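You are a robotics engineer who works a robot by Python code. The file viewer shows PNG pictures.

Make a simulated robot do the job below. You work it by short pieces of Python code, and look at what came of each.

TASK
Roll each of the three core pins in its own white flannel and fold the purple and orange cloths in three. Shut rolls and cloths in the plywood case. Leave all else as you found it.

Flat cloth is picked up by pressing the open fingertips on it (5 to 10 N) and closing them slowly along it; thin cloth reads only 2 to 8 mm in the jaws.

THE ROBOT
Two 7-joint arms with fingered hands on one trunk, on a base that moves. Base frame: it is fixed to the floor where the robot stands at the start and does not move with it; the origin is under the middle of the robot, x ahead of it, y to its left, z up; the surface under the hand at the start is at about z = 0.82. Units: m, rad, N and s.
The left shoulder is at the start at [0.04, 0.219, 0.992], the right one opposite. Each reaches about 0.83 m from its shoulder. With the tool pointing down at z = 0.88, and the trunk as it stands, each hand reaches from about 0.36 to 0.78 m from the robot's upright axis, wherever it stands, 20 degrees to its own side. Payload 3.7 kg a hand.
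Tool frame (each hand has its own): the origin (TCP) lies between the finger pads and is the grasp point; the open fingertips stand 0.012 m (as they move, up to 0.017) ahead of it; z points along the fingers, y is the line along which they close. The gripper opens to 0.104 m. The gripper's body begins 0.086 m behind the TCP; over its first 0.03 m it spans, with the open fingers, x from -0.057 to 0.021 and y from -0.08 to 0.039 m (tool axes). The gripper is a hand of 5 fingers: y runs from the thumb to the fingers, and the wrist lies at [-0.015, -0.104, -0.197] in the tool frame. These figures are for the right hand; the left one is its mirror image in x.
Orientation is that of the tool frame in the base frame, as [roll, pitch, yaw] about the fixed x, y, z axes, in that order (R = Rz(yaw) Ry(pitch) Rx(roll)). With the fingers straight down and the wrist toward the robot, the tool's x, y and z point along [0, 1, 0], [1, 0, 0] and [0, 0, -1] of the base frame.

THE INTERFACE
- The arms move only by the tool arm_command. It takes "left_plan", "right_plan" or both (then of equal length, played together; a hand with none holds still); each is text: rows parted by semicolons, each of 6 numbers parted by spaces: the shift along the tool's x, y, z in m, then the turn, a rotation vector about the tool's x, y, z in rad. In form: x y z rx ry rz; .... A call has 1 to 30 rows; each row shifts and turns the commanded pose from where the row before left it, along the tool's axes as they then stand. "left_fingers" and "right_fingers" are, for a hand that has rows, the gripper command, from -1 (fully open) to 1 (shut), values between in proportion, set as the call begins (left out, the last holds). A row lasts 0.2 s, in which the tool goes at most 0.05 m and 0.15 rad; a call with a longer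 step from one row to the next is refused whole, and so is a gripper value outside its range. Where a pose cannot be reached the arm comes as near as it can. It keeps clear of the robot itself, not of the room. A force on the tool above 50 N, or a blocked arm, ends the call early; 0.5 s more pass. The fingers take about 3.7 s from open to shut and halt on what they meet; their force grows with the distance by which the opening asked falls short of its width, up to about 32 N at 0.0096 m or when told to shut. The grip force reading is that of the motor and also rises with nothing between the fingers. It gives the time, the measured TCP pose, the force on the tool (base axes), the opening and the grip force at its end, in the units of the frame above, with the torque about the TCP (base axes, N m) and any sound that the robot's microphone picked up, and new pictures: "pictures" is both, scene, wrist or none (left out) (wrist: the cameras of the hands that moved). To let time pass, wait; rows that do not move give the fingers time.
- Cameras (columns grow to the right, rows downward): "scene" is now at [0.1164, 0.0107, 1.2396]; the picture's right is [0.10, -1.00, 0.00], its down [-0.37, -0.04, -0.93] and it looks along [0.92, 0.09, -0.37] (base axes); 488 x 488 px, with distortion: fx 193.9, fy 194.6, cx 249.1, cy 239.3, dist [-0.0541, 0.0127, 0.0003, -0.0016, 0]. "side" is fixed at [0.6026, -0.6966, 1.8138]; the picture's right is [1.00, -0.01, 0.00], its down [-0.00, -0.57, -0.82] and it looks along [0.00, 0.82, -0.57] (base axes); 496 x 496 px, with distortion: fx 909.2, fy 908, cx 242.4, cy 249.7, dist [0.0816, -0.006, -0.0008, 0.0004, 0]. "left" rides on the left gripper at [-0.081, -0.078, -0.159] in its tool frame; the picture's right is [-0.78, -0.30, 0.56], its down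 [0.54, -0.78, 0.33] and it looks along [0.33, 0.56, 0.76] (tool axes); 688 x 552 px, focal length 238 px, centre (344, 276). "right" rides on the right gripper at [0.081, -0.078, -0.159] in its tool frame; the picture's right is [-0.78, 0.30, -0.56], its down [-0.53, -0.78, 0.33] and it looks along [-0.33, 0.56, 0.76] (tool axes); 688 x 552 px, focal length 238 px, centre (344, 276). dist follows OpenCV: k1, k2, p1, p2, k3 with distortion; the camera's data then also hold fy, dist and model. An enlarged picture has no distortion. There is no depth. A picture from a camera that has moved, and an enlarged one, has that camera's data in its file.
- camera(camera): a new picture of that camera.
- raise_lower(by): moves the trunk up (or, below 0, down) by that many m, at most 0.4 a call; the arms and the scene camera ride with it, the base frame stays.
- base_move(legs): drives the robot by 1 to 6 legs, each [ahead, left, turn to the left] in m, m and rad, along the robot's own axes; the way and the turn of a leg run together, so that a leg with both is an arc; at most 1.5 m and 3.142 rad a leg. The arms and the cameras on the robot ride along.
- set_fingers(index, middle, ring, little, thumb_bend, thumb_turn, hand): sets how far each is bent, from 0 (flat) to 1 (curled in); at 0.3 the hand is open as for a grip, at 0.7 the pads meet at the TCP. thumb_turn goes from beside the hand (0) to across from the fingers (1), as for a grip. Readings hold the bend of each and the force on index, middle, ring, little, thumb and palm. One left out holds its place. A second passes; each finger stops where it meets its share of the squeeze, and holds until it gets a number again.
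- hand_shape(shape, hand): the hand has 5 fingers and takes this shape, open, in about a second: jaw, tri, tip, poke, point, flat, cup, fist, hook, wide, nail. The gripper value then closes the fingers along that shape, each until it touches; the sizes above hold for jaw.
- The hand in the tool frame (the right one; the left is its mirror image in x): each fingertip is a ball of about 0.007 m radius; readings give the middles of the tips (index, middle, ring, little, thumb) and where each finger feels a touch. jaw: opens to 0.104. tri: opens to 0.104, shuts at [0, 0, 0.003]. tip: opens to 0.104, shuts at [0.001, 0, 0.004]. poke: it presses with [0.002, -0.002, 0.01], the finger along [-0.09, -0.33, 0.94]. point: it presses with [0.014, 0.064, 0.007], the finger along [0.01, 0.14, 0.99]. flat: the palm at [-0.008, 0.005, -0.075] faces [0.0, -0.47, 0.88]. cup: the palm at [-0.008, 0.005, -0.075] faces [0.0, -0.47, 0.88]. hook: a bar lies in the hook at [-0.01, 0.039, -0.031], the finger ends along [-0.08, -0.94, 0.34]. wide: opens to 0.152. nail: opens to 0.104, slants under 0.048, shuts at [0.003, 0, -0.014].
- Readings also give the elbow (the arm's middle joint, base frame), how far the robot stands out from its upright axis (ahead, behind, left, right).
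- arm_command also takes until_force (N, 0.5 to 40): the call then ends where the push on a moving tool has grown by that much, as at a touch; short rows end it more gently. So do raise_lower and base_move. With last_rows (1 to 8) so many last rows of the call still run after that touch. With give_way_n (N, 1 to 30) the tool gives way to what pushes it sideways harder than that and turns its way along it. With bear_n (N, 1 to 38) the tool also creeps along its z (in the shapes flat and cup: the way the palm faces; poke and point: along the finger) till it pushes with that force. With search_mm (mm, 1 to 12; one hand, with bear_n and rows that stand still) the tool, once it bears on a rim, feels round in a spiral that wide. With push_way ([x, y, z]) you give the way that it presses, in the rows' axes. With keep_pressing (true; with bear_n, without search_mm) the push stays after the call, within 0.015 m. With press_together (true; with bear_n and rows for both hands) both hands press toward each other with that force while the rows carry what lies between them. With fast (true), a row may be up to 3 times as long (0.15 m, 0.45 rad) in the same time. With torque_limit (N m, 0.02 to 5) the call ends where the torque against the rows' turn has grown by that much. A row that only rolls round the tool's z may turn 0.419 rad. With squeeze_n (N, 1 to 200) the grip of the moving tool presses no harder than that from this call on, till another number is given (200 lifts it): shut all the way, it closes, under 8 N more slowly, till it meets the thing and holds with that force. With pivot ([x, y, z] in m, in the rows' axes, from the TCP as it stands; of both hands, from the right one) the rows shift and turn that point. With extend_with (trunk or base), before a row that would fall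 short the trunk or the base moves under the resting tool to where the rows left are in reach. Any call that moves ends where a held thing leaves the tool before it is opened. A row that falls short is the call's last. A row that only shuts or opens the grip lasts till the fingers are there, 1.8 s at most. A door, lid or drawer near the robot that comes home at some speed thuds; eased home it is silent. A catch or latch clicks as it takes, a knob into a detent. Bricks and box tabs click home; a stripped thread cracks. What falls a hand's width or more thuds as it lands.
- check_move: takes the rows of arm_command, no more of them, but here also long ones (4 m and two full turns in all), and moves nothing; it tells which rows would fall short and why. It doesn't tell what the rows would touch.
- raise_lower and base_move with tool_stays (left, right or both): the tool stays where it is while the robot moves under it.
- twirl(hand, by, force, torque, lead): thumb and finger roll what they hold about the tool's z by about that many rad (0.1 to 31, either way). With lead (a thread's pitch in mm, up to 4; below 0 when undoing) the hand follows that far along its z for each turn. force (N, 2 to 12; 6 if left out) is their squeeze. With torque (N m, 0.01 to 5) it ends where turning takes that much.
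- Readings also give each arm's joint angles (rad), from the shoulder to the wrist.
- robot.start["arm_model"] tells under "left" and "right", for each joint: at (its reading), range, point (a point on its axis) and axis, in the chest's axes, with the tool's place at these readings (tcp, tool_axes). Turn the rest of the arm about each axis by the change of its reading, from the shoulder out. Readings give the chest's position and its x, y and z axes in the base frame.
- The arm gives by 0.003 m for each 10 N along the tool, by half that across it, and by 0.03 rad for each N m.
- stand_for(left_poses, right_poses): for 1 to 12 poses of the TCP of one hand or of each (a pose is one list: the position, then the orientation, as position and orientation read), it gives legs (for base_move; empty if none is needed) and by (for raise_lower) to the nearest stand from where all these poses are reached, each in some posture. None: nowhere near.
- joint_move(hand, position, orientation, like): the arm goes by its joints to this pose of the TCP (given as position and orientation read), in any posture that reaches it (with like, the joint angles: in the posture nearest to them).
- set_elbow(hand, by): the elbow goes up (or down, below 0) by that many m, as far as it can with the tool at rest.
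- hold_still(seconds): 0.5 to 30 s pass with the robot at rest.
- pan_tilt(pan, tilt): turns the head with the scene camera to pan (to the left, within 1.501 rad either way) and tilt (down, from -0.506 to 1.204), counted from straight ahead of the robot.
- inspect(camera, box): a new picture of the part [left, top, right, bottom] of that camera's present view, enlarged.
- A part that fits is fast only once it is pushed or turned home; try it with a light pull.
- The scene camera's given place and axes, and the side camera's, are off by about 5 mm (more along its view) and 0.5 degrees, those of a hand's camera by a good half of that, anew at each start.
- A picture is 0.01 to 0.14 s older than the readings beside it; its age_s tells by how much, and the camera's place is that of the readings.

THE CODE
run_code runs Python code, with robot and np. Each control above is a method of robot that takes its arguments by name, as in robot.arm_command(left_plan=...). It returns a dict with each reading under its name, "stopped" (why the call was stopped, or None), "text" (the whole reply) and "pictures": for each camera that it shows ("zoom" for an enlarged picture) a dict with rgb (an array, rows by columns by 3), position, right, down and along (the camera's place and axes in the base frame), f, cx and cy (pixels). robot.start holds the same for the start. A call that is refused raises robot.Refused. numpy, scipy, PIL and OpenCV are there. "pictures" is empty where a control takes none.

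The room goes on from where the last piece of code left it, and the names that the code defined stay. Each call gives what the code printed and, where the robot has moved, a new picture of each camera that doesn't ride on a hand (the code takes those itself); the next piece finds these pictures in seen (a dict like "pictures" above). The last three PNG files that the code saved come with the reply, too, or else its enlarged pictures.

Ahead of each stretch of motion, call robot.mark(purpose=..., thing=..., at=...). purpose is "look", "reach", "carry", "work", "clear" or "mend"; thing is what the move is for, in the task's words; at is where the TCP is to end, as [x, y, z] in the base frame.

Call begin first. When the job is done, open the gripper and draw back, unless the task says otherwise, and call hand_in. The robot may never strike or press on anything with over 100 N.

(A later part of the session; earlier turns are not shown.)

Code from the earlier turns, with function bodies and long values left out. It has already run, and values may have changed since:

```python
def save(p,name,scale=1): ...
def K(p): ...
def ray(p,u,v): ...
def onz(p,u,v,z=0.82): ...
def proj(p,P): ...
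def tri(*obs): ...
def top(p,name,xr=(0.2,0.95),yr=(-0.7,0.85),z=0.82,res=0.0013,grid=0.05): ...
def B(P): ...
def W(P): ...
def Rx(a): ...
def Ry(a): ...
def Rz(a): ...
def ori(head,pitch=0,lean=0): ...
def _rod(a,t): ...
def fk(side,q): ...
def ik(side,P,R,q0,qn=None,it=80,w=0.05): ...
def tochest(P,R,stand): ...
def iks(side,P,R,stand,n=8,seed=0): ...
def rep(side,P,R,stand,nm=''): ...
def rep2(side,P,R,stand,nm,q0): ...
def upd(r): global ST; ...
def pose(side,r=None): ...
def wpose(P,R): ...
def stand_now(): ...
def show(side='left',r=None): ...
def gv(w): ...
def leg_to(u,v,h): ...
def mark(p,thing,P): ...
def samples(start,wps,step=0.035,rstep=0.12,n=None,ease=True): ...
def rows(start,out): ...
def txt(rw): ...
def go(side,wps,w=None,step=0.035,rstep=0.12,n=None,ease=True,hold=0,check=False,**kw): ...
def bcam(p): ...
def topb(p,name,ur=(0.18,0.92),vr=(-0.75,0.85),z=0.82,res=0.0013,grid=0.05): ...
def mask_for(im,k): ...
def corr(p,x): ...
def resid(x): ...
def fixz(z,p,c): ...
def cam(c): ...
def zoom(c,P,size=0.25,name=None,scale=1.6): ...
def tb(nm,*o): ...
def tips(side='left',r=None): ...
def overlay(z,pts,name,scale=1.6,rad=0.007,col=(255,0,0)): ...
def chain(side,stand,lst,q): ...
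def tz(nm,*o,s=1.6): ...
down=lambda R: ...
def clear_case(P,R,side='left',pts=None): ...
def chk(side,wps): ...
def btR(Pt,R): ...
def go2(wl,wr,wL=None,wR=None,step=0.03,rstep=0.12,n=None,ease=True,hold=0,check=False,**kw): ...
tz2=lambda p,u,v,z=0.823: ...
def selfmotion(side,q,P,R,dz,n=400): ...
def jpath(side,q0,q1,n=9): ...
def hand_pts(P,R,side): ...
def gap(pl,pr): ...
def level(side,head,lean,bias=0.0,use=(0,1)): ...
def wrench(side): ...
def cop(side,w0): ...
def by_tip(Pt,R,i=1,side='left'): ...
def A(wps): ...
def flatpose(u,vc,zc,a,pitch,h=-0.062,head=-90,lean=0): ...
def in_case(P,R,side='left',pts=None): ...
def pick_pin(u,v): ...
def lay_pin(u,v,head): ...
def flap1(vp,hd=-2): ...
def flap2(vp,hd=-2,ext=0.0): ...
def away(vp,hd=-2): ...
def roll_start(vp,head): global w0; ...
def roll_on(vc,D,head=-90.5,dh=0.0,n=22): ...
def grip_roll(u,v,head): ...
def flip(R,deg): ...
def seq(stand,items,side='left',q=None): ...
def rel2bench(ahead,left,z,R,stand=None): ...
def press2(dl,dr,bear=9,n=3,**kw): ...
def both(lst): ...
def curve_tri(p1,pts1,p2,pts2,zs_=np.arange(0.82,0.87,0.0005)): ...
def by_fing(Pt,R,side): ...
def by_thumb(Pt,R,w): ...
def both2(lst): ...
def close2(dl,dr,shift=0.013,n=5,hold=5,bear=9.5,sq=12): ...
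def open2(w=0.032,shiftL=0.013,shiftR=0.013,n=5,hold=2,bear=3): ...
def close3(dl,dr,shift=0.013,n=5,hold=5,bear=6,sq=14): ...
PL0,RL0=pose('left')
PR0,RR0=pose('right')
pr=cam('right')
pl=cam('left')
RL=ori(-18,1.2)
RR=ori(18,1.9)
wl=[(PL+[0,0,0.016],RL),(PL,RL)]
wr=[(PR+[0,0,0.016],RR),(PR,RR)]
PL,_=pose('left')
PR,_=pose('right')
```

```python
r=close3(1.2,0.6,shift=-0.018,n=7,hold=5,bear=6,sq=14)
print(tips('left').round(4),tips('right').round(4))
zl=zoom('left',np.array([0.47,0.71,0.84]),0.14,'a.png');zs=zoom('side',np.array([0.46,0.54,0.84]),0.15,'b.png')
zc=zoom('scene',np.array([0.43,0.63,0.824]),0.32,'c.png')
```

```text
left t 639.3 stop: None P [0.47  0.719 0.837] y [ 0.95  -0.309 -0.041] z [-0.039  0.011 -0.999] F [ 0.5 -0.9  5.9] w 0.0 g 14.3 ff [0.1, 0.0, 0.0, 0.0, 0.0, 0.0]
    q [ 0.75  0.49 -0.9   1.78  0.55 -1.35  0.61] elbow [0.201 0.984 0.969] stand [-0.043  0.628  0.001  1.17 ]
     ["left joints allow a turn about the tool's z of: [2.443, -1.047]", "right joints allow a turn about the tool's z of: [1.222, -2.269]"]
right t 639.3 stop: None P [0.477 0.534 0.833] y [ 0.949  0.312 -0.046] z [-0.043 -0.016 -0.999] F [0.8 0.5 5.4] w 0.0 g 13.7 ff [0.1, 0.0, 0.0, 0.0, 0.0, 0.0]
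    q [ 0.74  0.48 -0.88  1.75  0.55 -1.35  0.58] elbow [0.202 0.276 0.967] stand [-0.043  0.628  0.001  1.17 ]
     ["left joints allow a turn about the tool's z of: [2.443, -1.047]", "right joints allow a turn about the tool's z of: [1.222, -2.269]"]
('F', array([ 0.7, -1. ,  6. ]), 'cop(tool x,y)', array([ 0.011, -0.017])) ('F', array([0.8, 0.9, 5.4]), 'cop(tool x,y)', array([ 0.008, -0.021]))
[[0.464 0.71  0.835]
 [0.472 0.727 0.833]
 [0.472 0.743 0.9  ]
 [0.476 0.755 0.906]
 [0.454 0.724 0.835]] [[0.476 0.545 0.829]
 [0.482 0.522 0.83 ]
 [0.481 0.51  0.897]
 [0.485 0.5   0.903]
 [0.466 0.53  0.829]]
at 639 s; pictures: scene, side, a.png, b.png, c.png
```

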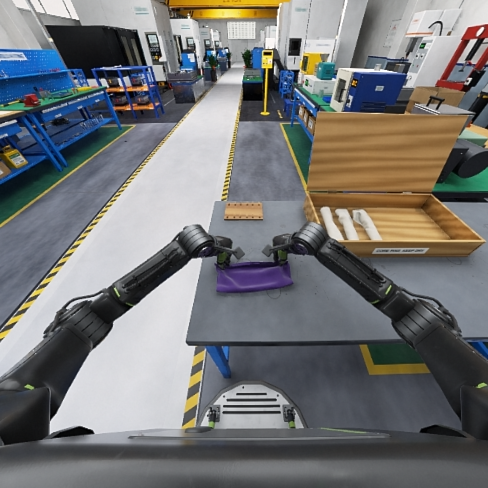

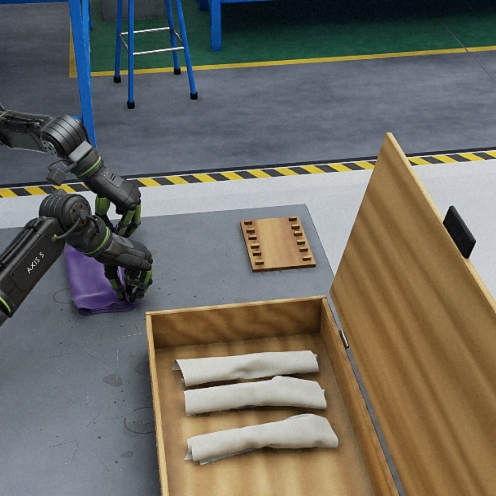

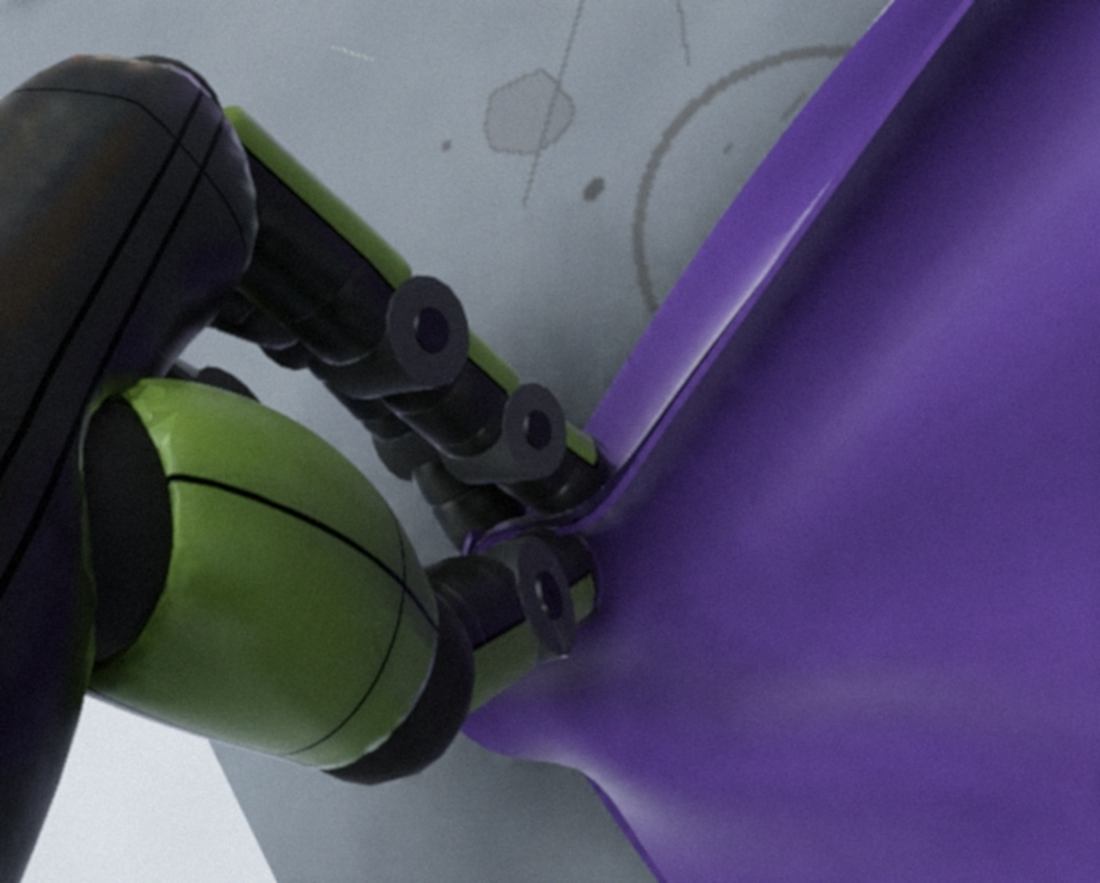

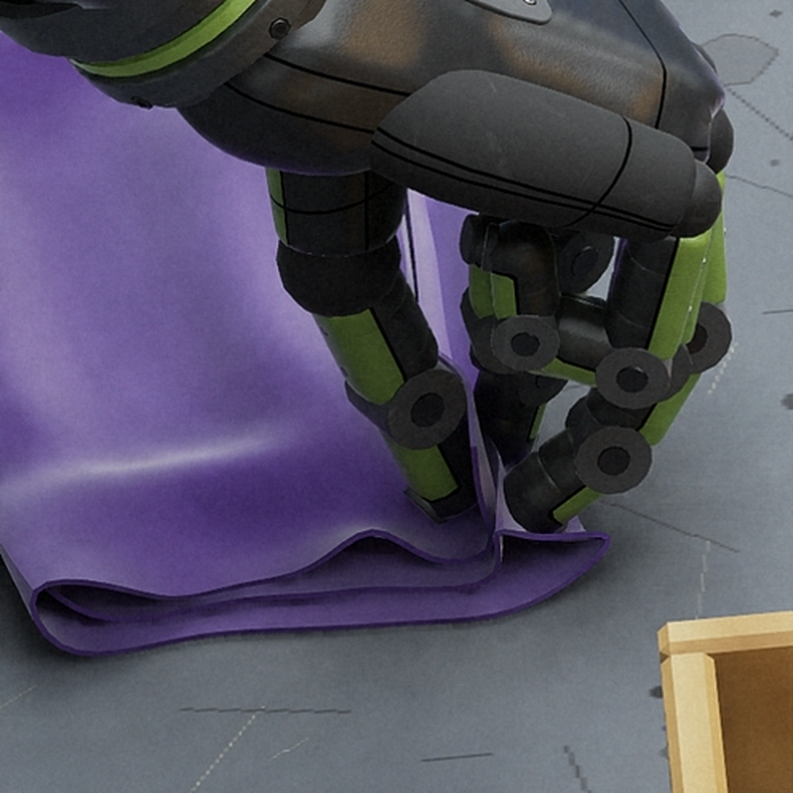

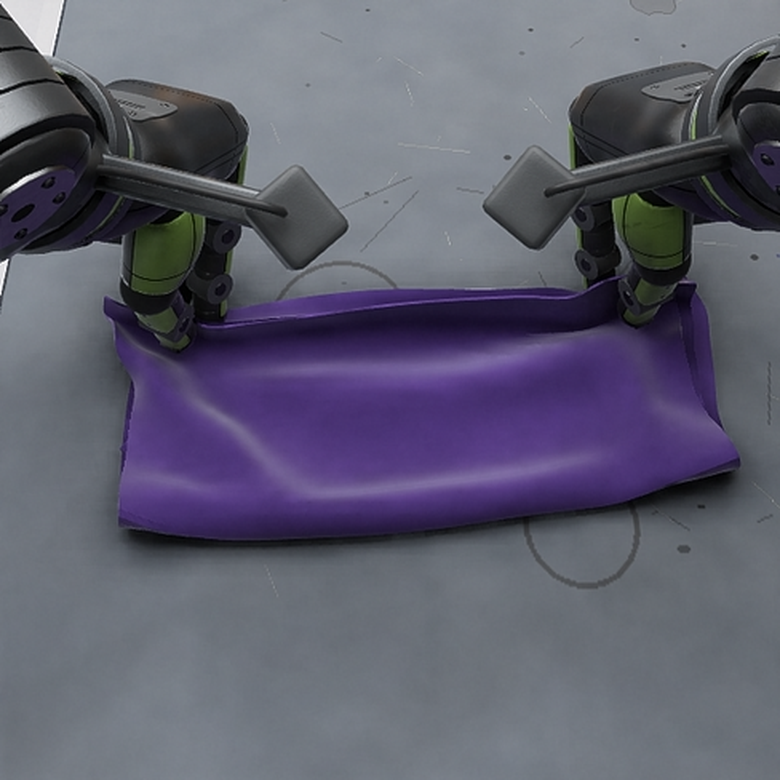

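```python
PL0,RL0=pose('left');PR0,RR0=pose('right')
mark('carry','folded purple cloth',np.array([0.74,0.06,0.85]))
wl=[(PL0+[-0.005,0,0.03],RL0),(PL0+[-0.03,0,0.075],RL0)];wr=[(PR0+[-0.007,0,0.03],RR0),(PR0+[-0.034,0,0.075],RR0)]
r=go2(wl,wr,step=0.014)
zl=zoom('left',np.array([0.43,0.68,0.87]),0.24,'a.png');zs=zoom('side',np.array([0.44,0.54,0.87]),0.2,'b.png')
zc=zoom('scene',np.array([0.42,0.63,0.86]),0.32,'c.png')
```

```text
left t 641.4 stop: None P [0.44  0.72  0.908] y [ 0.95  -0.309 -0.041] z [-0.038  0.014 -0.999] F [-0.3 -1.1 -0.3] w 0.0 g 14.2 ff [0.0, 0.1, 0.0, 0.1, 0.1, 0.0]
    q [ 0.82  0.52 -0.84  1.98  0.63 -1.58  0.68] elbow [0.212 0.992 0.988] stand [-0.043  0.628  0.001  1.17 ]
     ["left joints allow a turn about the tool's z of: [3.491, -0.698]", "right joints allow a turn about the tool's z of: [0.698, -3.491]"]
right t 641.4 stop: None P [0.443 0.533 0.904] y [ 0.949  0.312 -0.047] z [-0.043 -0.017 -0.999] F [-0.1  0.7  0.2] w 0.0 g 14.0 ff [0.0, 0.0, 0.0, 0.1, 0.0, 0.0]
    q [ 0.81  0.52 -0.83  1.97  0.63 -1.58  0.65] elbow [0.212 0.265 0.985] stand [-0.043  0.628  0.001  1.17 ]
     ["left joints allow a turn about the tool's z of: [3.491, -0.698]", "right joints allow a turn about the tool's z of: [0.698, -3.491]"]
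at 641 s; pictures: scene, side, a.png, b.png, c.png
```

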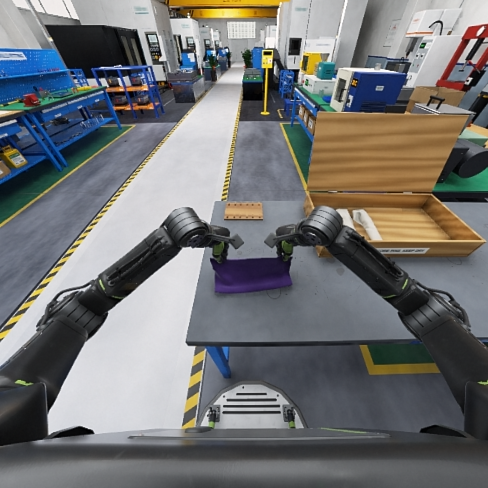

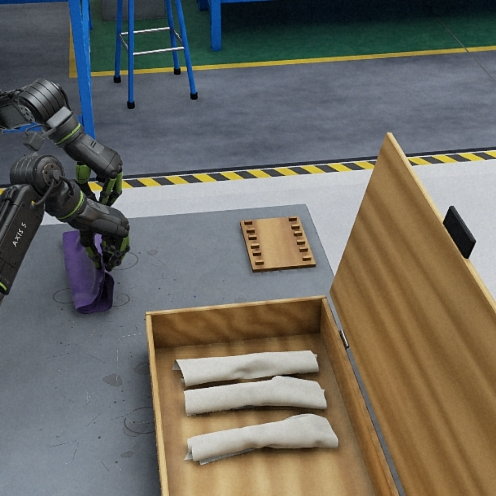

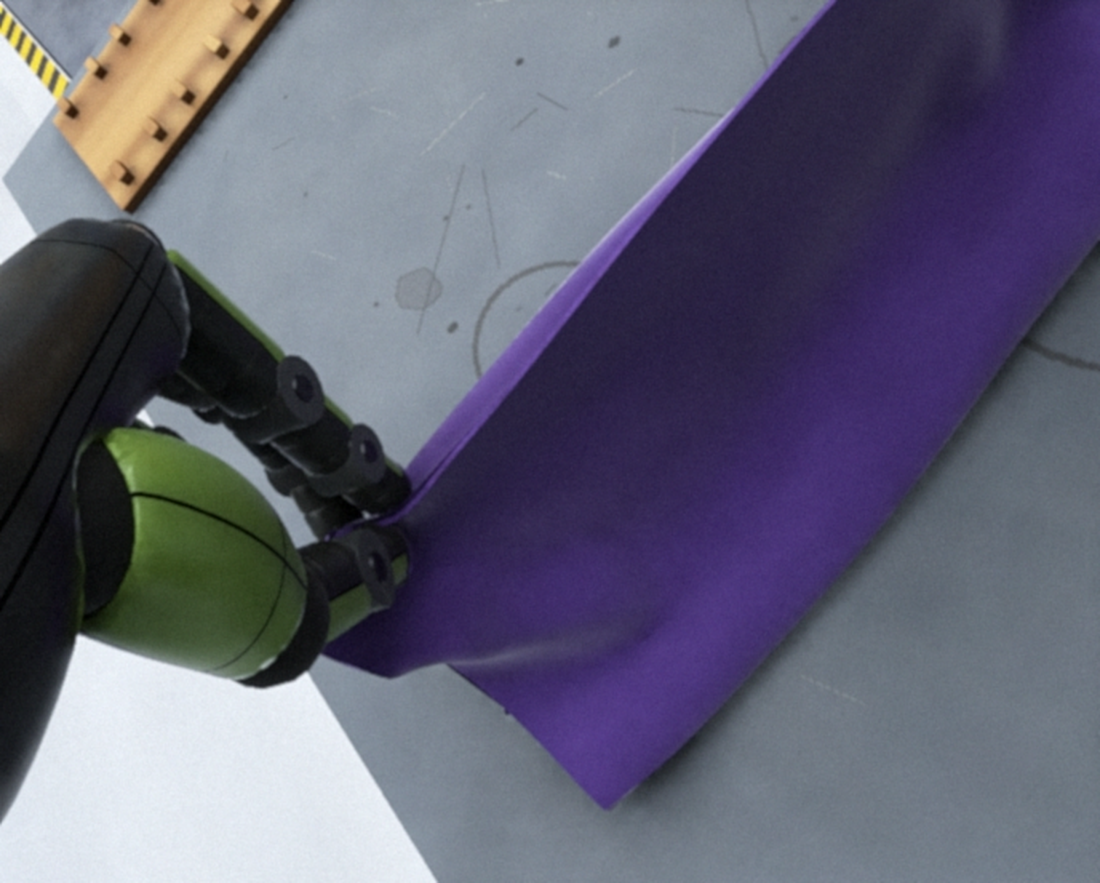

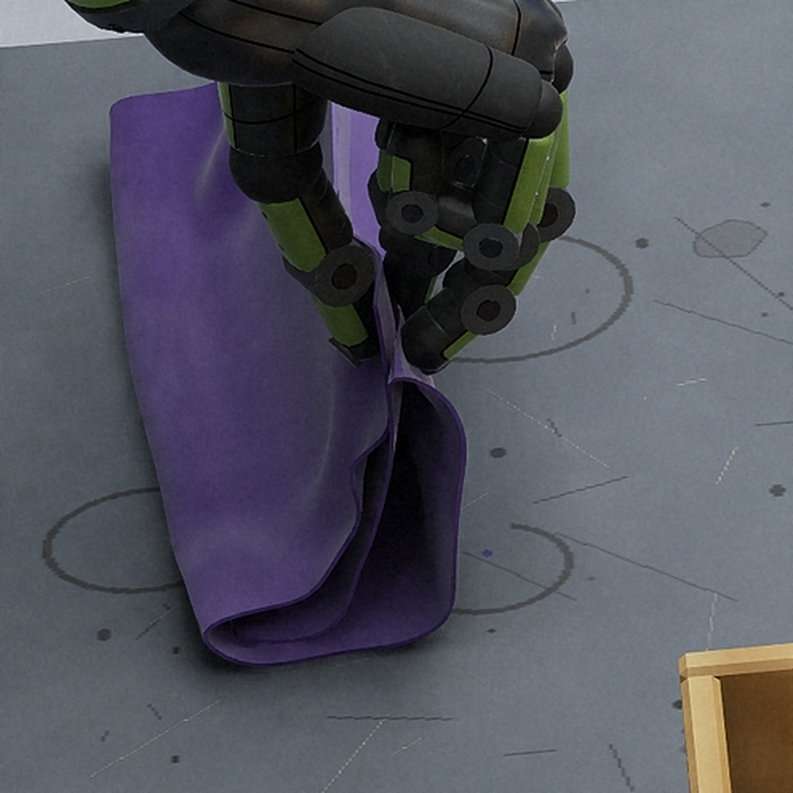

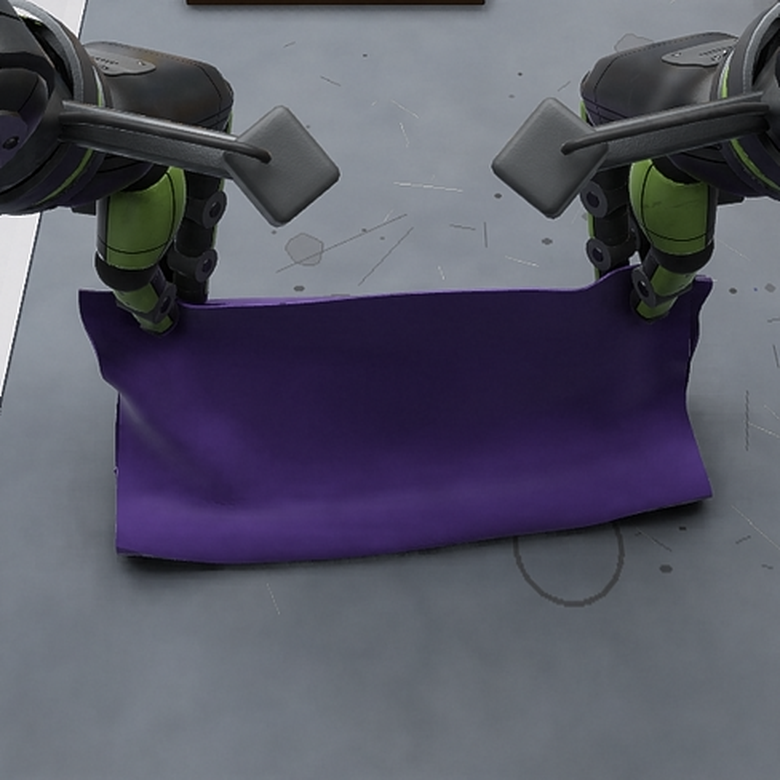

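```python
wl=[(np.array([0.42,0.72,0.96]),flip(RL0,-4)),(np.array([0.43,0.72,1.06]),flip(RL0,-12))]
wr=[(np.array([0.423,0.533,0.955]),flip(RR0,-4)),(np.array([0.431,0.533,1.055]),flip(RR0,-12))]
print(go2(wl,wr,check=True)[:100])
r=go2(wl,wr,step=0.022)
zs=zoom('side',np.array([0.43,0.58,0.99]),0.3,'b.png')
zc=zoom('scene',np.array([0.43,0.63,0.98]),0.36,'c.png')
zl=zoom('left',np.array([0.43,0.63,0.98]),0.3,'a.png')
```

```text
every row is in reach
left fingertips at the last pose, as now bent (base frame): [[0.319, 0.768, 1.
left t 643.7 stop: None P [0.43  0.721 1.061] y [ 0.939 -0.307  0.153] z [ 0.163  0.009 -0.987] F [-0.3 -0.7 -0.2] w 0.0 g 13.7 ff [0.0, 0.0, 0.0, 0.0, 0.0, 0.1]
    q [ 1.1   0.5  -0.76  2.16  0.74 -1.82  0.76] elbow [0.257 0.989 1.057] stand [-0.043  0.628  0.001  1.171]
     ["left joints allow a turn about the tool's z of: [3.84, -2.443]", "right joints allow a turn about the tool's z of: [2.443, -3.84]"]
right t 643.7 stop: None P [0.431 0.533 1.055] y [0.939 0.307 0.153] z [ 0.165 -0.014 -0.986] F [ 0.6  1.7 -0.1] w 0.0 g 13.6 ff [0.0, 0.1, 0.0, 0.1, 0.0, 0.1]
    q [ 1.08  0.51 -0.75  2.17  0.72 -1.82  0.75] elbow [0.255 0.267 1.05 ] stand [-0.043  0.628  0.001  1.171]
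     ["left joints allow a turn about the tool's z of: [3.84, -2.443]", "right joints allow a turn about the tool's z of: [2.443, -3.84]"]
at 644 s; pictures: scene, side, b.png, c.png, a.png
```

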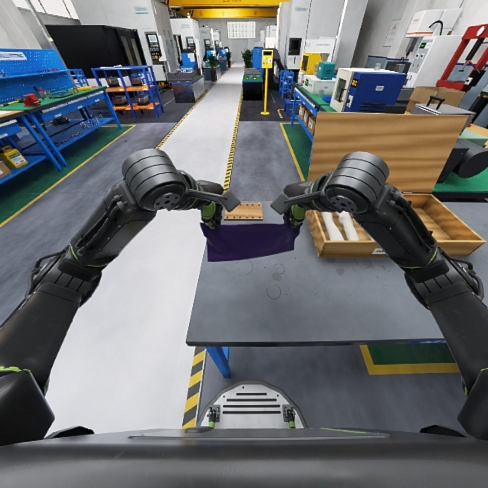

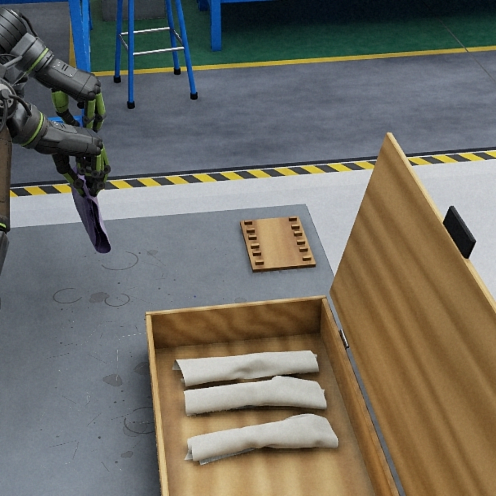

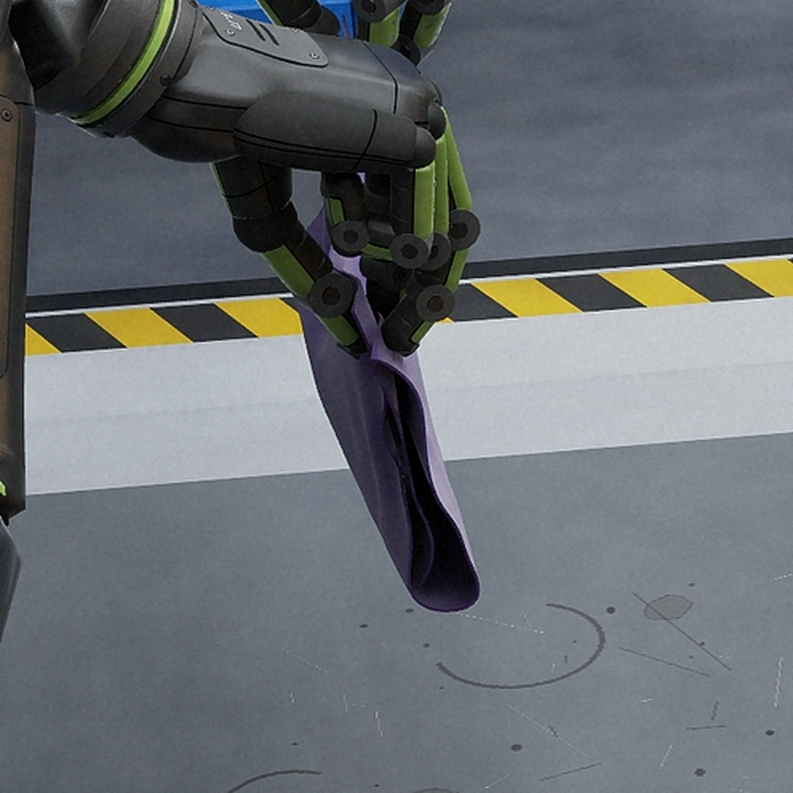

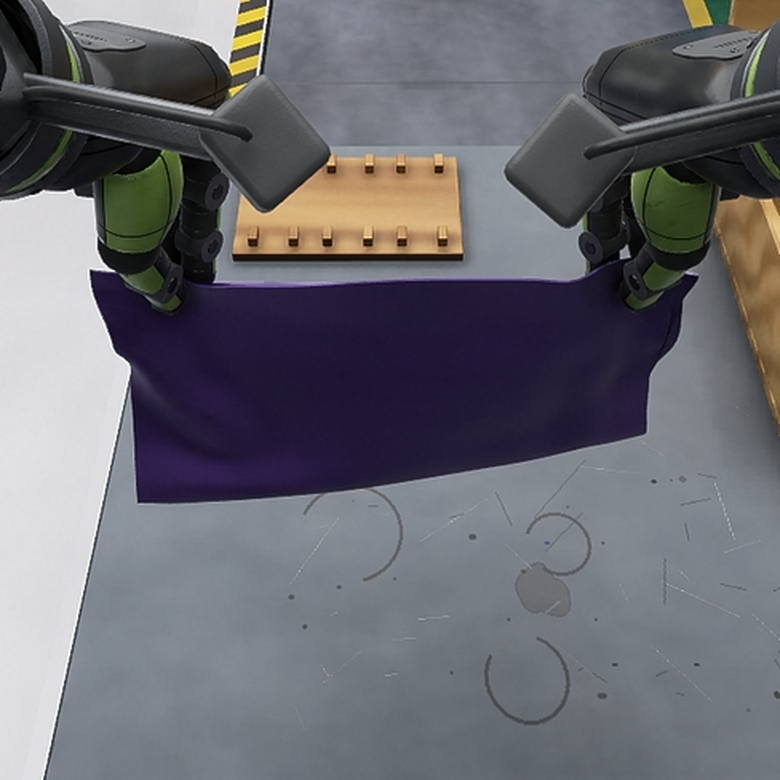

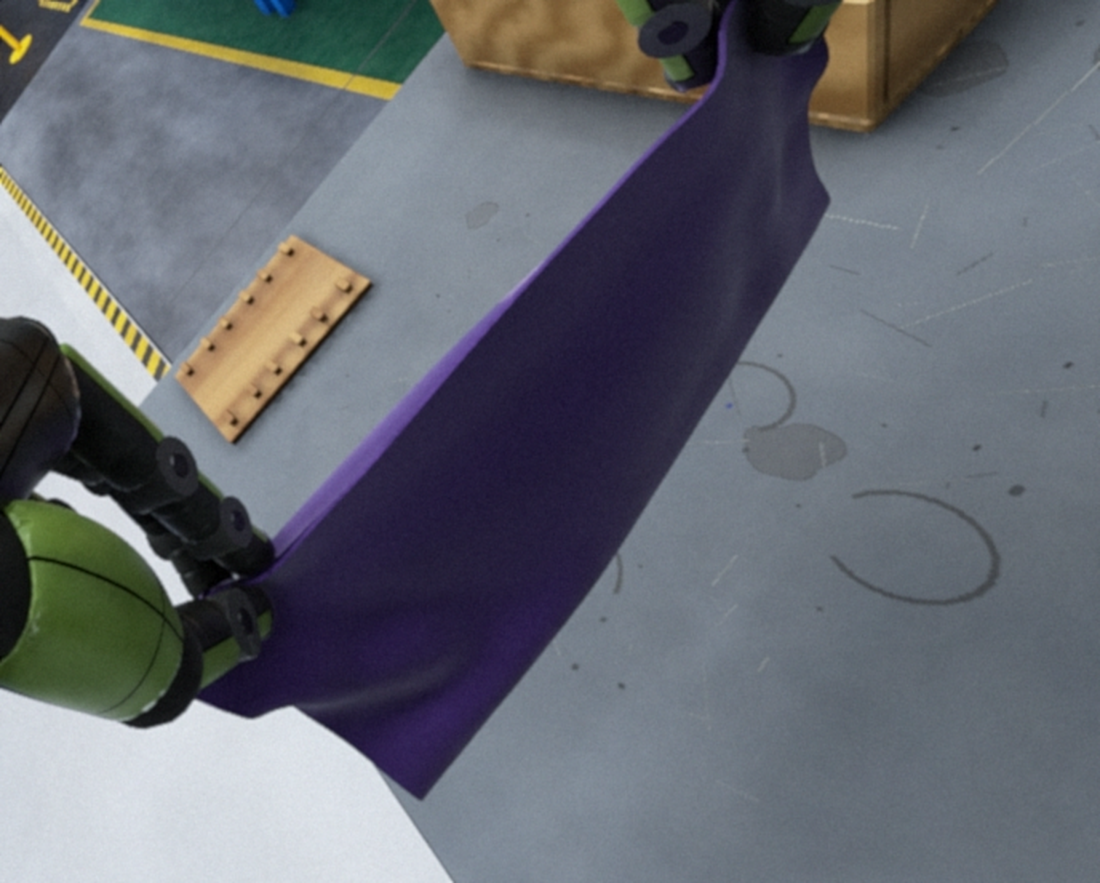

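```python
a=tz('BL',(zc,137,502),(zl,421,797));b=tz('BR',(zc,646,434),(zl,829,202),(zs,417,598));c=tz('TL',(zc,91,270),(zl,195,698)) 
print(B(onz(zs,450/1.6,610/1.6,0.94)),pose('left')[0],pose('right')[0])
if min(a[2],b[2])>0.93:
    r=upd(robot.base_move(legs=[leg_to(0.055,-0.028,0)]));print(r['stopped'],stand_now());show('left');show('right')
    zc=zoom('scene',np.array([0.58,-0.03,0.93]),0.5,'c.png')
    pl=cam('left');save(pl,'a.png',1.4);pr=cam('right');save(pr,'b.png',1.4)
```

```text
BL [0.387 0.749 0.953] [0.0014, 0.0014]
BR [0.434 0.505 0.949] [0.0017, 0.0022, 0.0006]
TL [0.398 0.743 1.081] [0.0043, 0.0043]
[0.445 0.508 0.94 ] [0.43  0.721 1.061] [0.431 0.533 1.055]
None (np.float64(0.05523439217070222), np.float64(-0.033532848395760664), -0.0010000000000000009, 1.1712)
left t 648.1 stop: None P [0.53  0.062 1.061] y [ 0.938 -0.308  0.16 ] z [ 0.17   0.008 -0.985] F [-0.2 -0.7  0.2] w 0.0 g 14.1 ff [0.1, 0.0, 0.0, 0.0, 0.0, 0.1]
    q [ 1.1   0.51 -0.76  2.17  0.73 -1.82  0.76] elbow [0.358 0.33  1.056] stand [ 0.055 -0.034 -0.001  1.171]
right t 648.1 stop: None P [ 0.53  -0.125  1.055] y [0.94  0.305 0.152] z [ 0.164 -0.015 -0.986] F [0.3 1.6 0. ] w 0.0 g 13.7 ff [0.0, 0.0, 0.0, 0.0, 0.1, 0.1]
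    q [ 1.08  0.51 -0.75  2.17  0.72 -1.82  0.75] elbow [ 0.354 -0.392  1.05 ] stand [ 0.055 -0.034 -0.001  1.171]
at 648 s; pictures: scene, side, c.png, a.png, b.png
```

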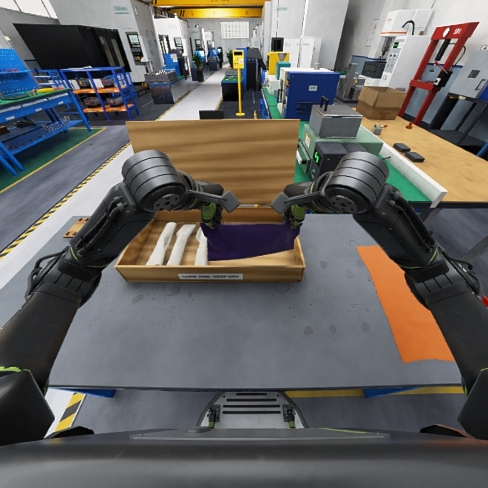

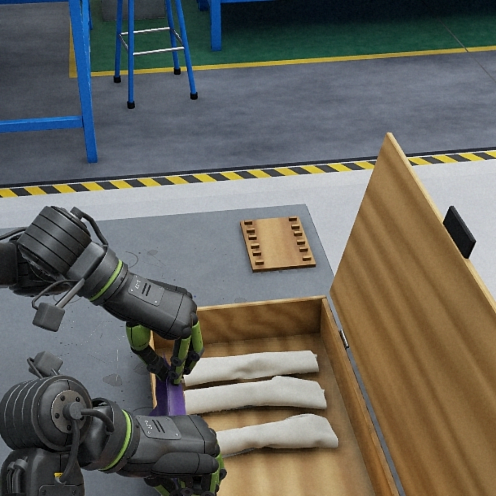

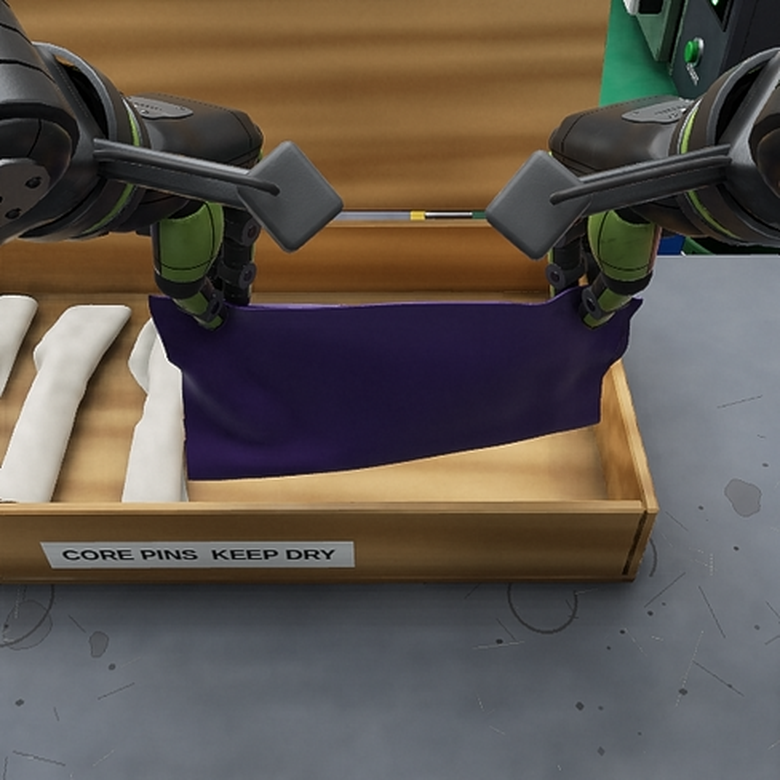

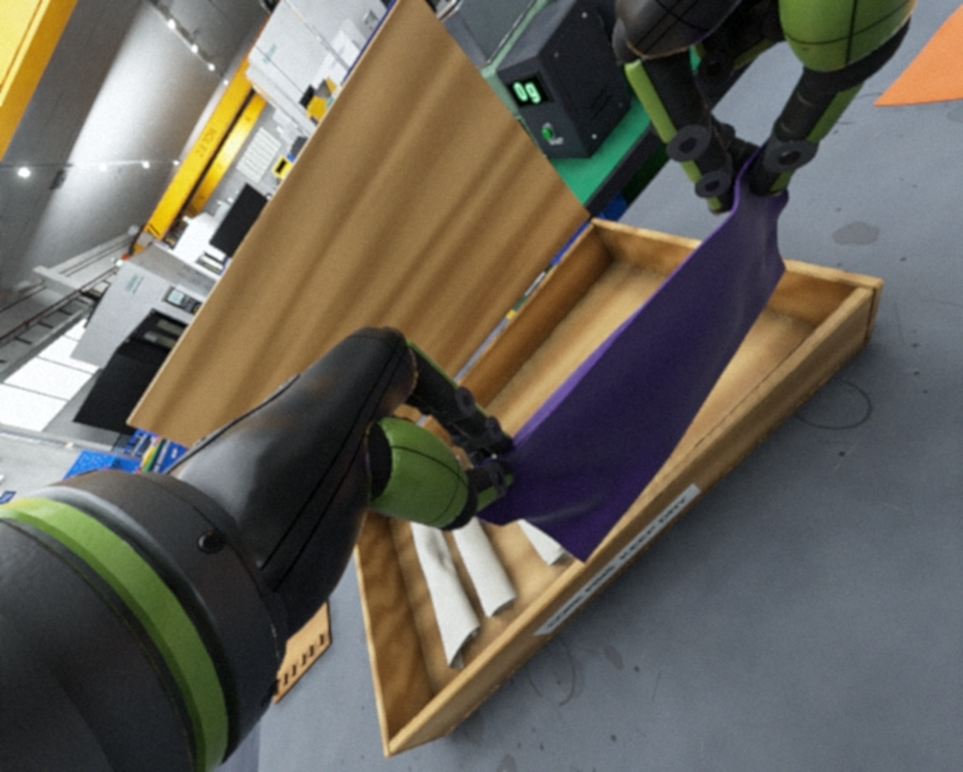

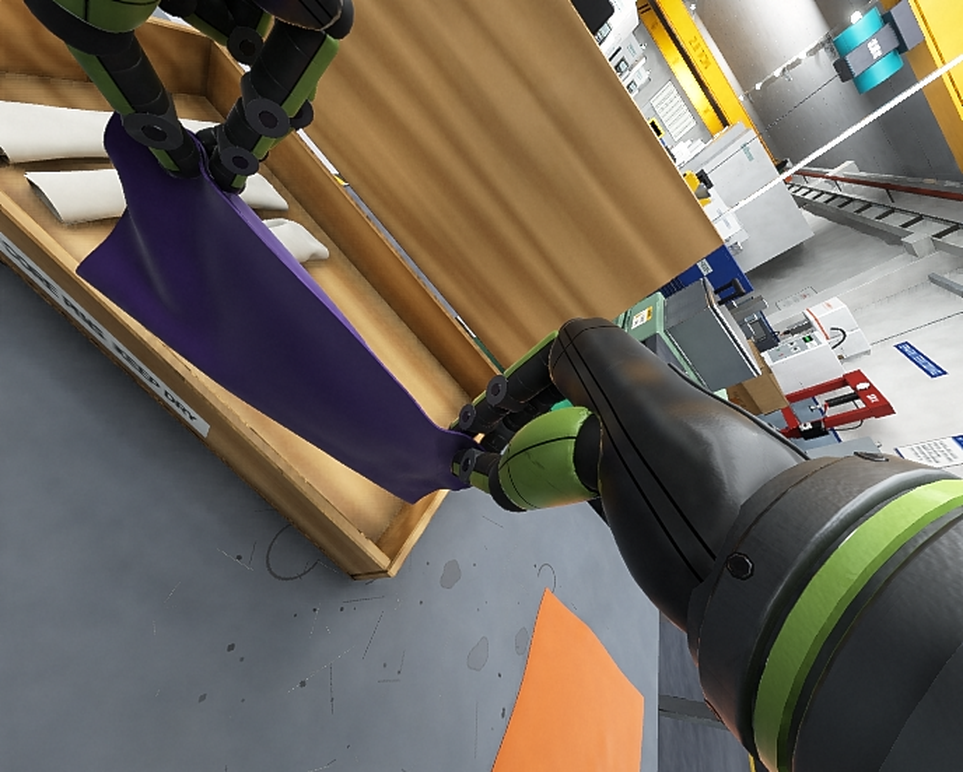

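```python
def lay(lst,vL,vR,dzR=-0.006):
    return [(np.array([u,vL,z]),flip(RL0,a)) for u,z,a in lst],[(np.array([u,vR,z+dzR]),flip(RR0,a)) for u,z,a in lst]
lst=[(0.60,1.04,-12),(0.622,0.985,-10),(0.640,0.957,-8),(0.675,0.945,-6),(0.712,0.921,-4),(0.736,0.885,-2),(0.744,0.860,0)]
wl,wr=lay(lst,0.075,-0.112)
for a,b in zip(wl,wr): print(in_case(*a,'left'),in_case(*b,'right'),gap(a,b)[0])
print(go2(wl,wr,step=0.02,check=True)[:600])
print(RL0[:,1],RR0[:,1])
```

```text
{'front': 0.135, 'back': 0.205, 'right': 0.265, 'left': 0.299, 'lid': 0.183} {'front': 0.13, 'back': 0.201, 'right': 0.128, 'left': 0.476, 'lid': 0.182} 0.029
{'front': 0.105, 'back': 0.156, 'right': 0.243, 'left': 0.271, 'lid': 0.146} {'front': 0.102, 'back': 0.153, 'right': 0.083, 'left': 0.46, 'lid': 0.144} 0.029
{'front': 0.106, 'back': 0.125, 'right': 0.234, 'left': 0.26, 'lid': 0.12} {'front': 0.104, 'back': 0.121, 'right': 0.065, 'left': 0.45, 'lid': 0.118} 0.029
{'front': 0.126, 'back': 0.089, 'right': 0.23, 'left': 0.256, 'lid': 0.081} {'front': 0.122, 'back': 0.085, 'right': 0.059, 'left': 0.447, 'lid': 0.079} 0.029
{'front': 0.145, 'back': 0.045, 'right': 0.224, 'left': 0.249, 'lid': 0.037} {'front': 0.143, 'back': 0.04, 'right': 0.047, 'left': 0.439, 'lid': 0.036} 0.029
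{'front': 0.158, 'back': -0.0, 'right': 0.221, 'left': 0.244, 'lid': 0.003} {'front': 0.157, 'back': -0.004, 'right': 0.018, 'left': 0.428, 'lid': 0.002} 0.029
{'front': 0.158, 'back': -0.011, 'right': 0.214, 'left': 0.241, 'lid': -0.013} {'front': 0.154, 'back': -0.011, 'right': 0.014, 'left': 0.421, 'lid': -0.014} 0.029
every row is in reach
left fingertips at the last pose, as now bent (base frame): [[0.723, 0.173, 0.857], [0.726, 0.189, 0.857], [0.727, 0.206, 0.925], [0.73, 0.218, 0.93], [0.712, 0.183, 0.858]]
right fingertips at the last pose, as now bent (base frame): [[0.75, 0.005, 0.85], [0.759, -0.012, 0.85], [0.763, -0.027, 0.92], [0.768, -0.038, 0.925], [0.743, -0.008, 0.851]]
[ 0.95  -0.309 -0.041] [ 0.949  0.312 -0.046]
at 648 s; pictures: scene, side
```

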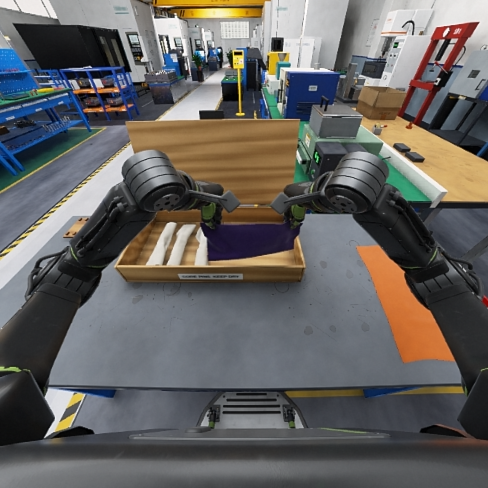

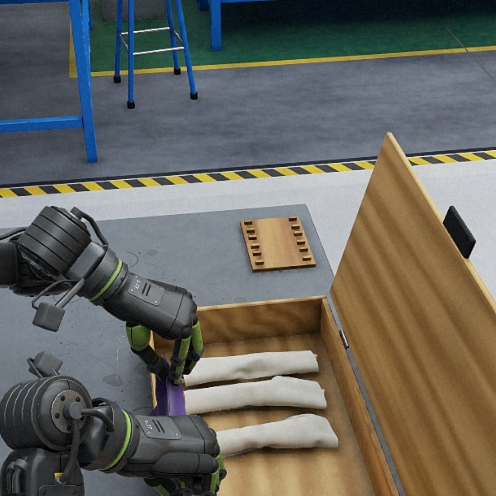

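```python
lst=[(0.595,1.04,-12),(0.613,0.985,-11),(0.630,0.957,-10),(0.664,0.945,-10),(0.700,0.921,-10),(0.723,0.886,-9),(0.731,0.861,-8)]
wl,wr=lay(lst,0.075,-0.112)
for a,b in list(zip(wl,wr))[-2:]: print(in_case(*a,'left'),in_case(*b,'right'),gap(a,b)[0])
r=go2(wl,wr,step=0.018,until_force=6)
zc=zoom('scene',np.array([0.68,-0.02,0.85]),0.36,'c.png')
zl=zoom('left',np.array([0.69,0.04,0.85]),0.26,'a.png');zr=zoom('right',np.array([0.69,-0.08,0.85]),0.26,'b.png')
```

```text
{'front': 0.135, 'back': 0.017, 'right': 0.218, 'left': 0.244, 'lid': 0.021} {'front': 0.13, 'back': 0.014, 'right': 0.02, 'left': 0.424, 'lid': 0.02} 0.029
{'front': 0.122, 'back': 0.004, 'right': 0.206, 'left': 0.24, 'lid': 0.006} {'front': 0.118, 'back': 0.004, 'right': 0.014, 'left': 0.418, 'lid': 0.004} 0.029
left t 661.2 stop: None P [0.732 0.073 0.861] y [ 0.947 -0.308  0.092] z [ 0.1    0.008 -0.995] F [-0.2 -2.2  0.3] w 0.0 g 13.5 ff [0.0, 0.0, 0.0, 0.0, 0.0, 0.0]
    q [ 1.    0.29 -0.86  1.14  0.6  -1.03  0.3 ] elbow [0.363 0.265 1.015] stand [ 0.055 -0.034 -0.001  1.171]
     ["left joints allow a turn about the tool's z of: [0.873, -1.396]", "right joints allow a turn about the tool's z of: [1.396, -0.873]"]
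right t 661.2 stop: None P [ 0.732 -0.112  0.855] y [0.947 0.31  0.09 ] z [ 0.1   -0.015 -0.995] F [0.3 2.3 0.4] w 0.0 g 13.1 ff [0.1, 0.0, 0.0, 0.0, 0.1, 0.0]
    q [ 1.    0.24 -0.88  1.1   0.56 -1.03  0.33] elbow [ 0.366 -0.31   1.014] stand [ 0.055 -0.034 -0.001  1.171]
     ["left joints allow a turn about the tool's z of: [0.873, -1.396]", "right joints allow a turn about the tool's z of: [1.396, -0.873]"]
at 661 s; pictures: scene, side, c.png, a.png, b.png
```

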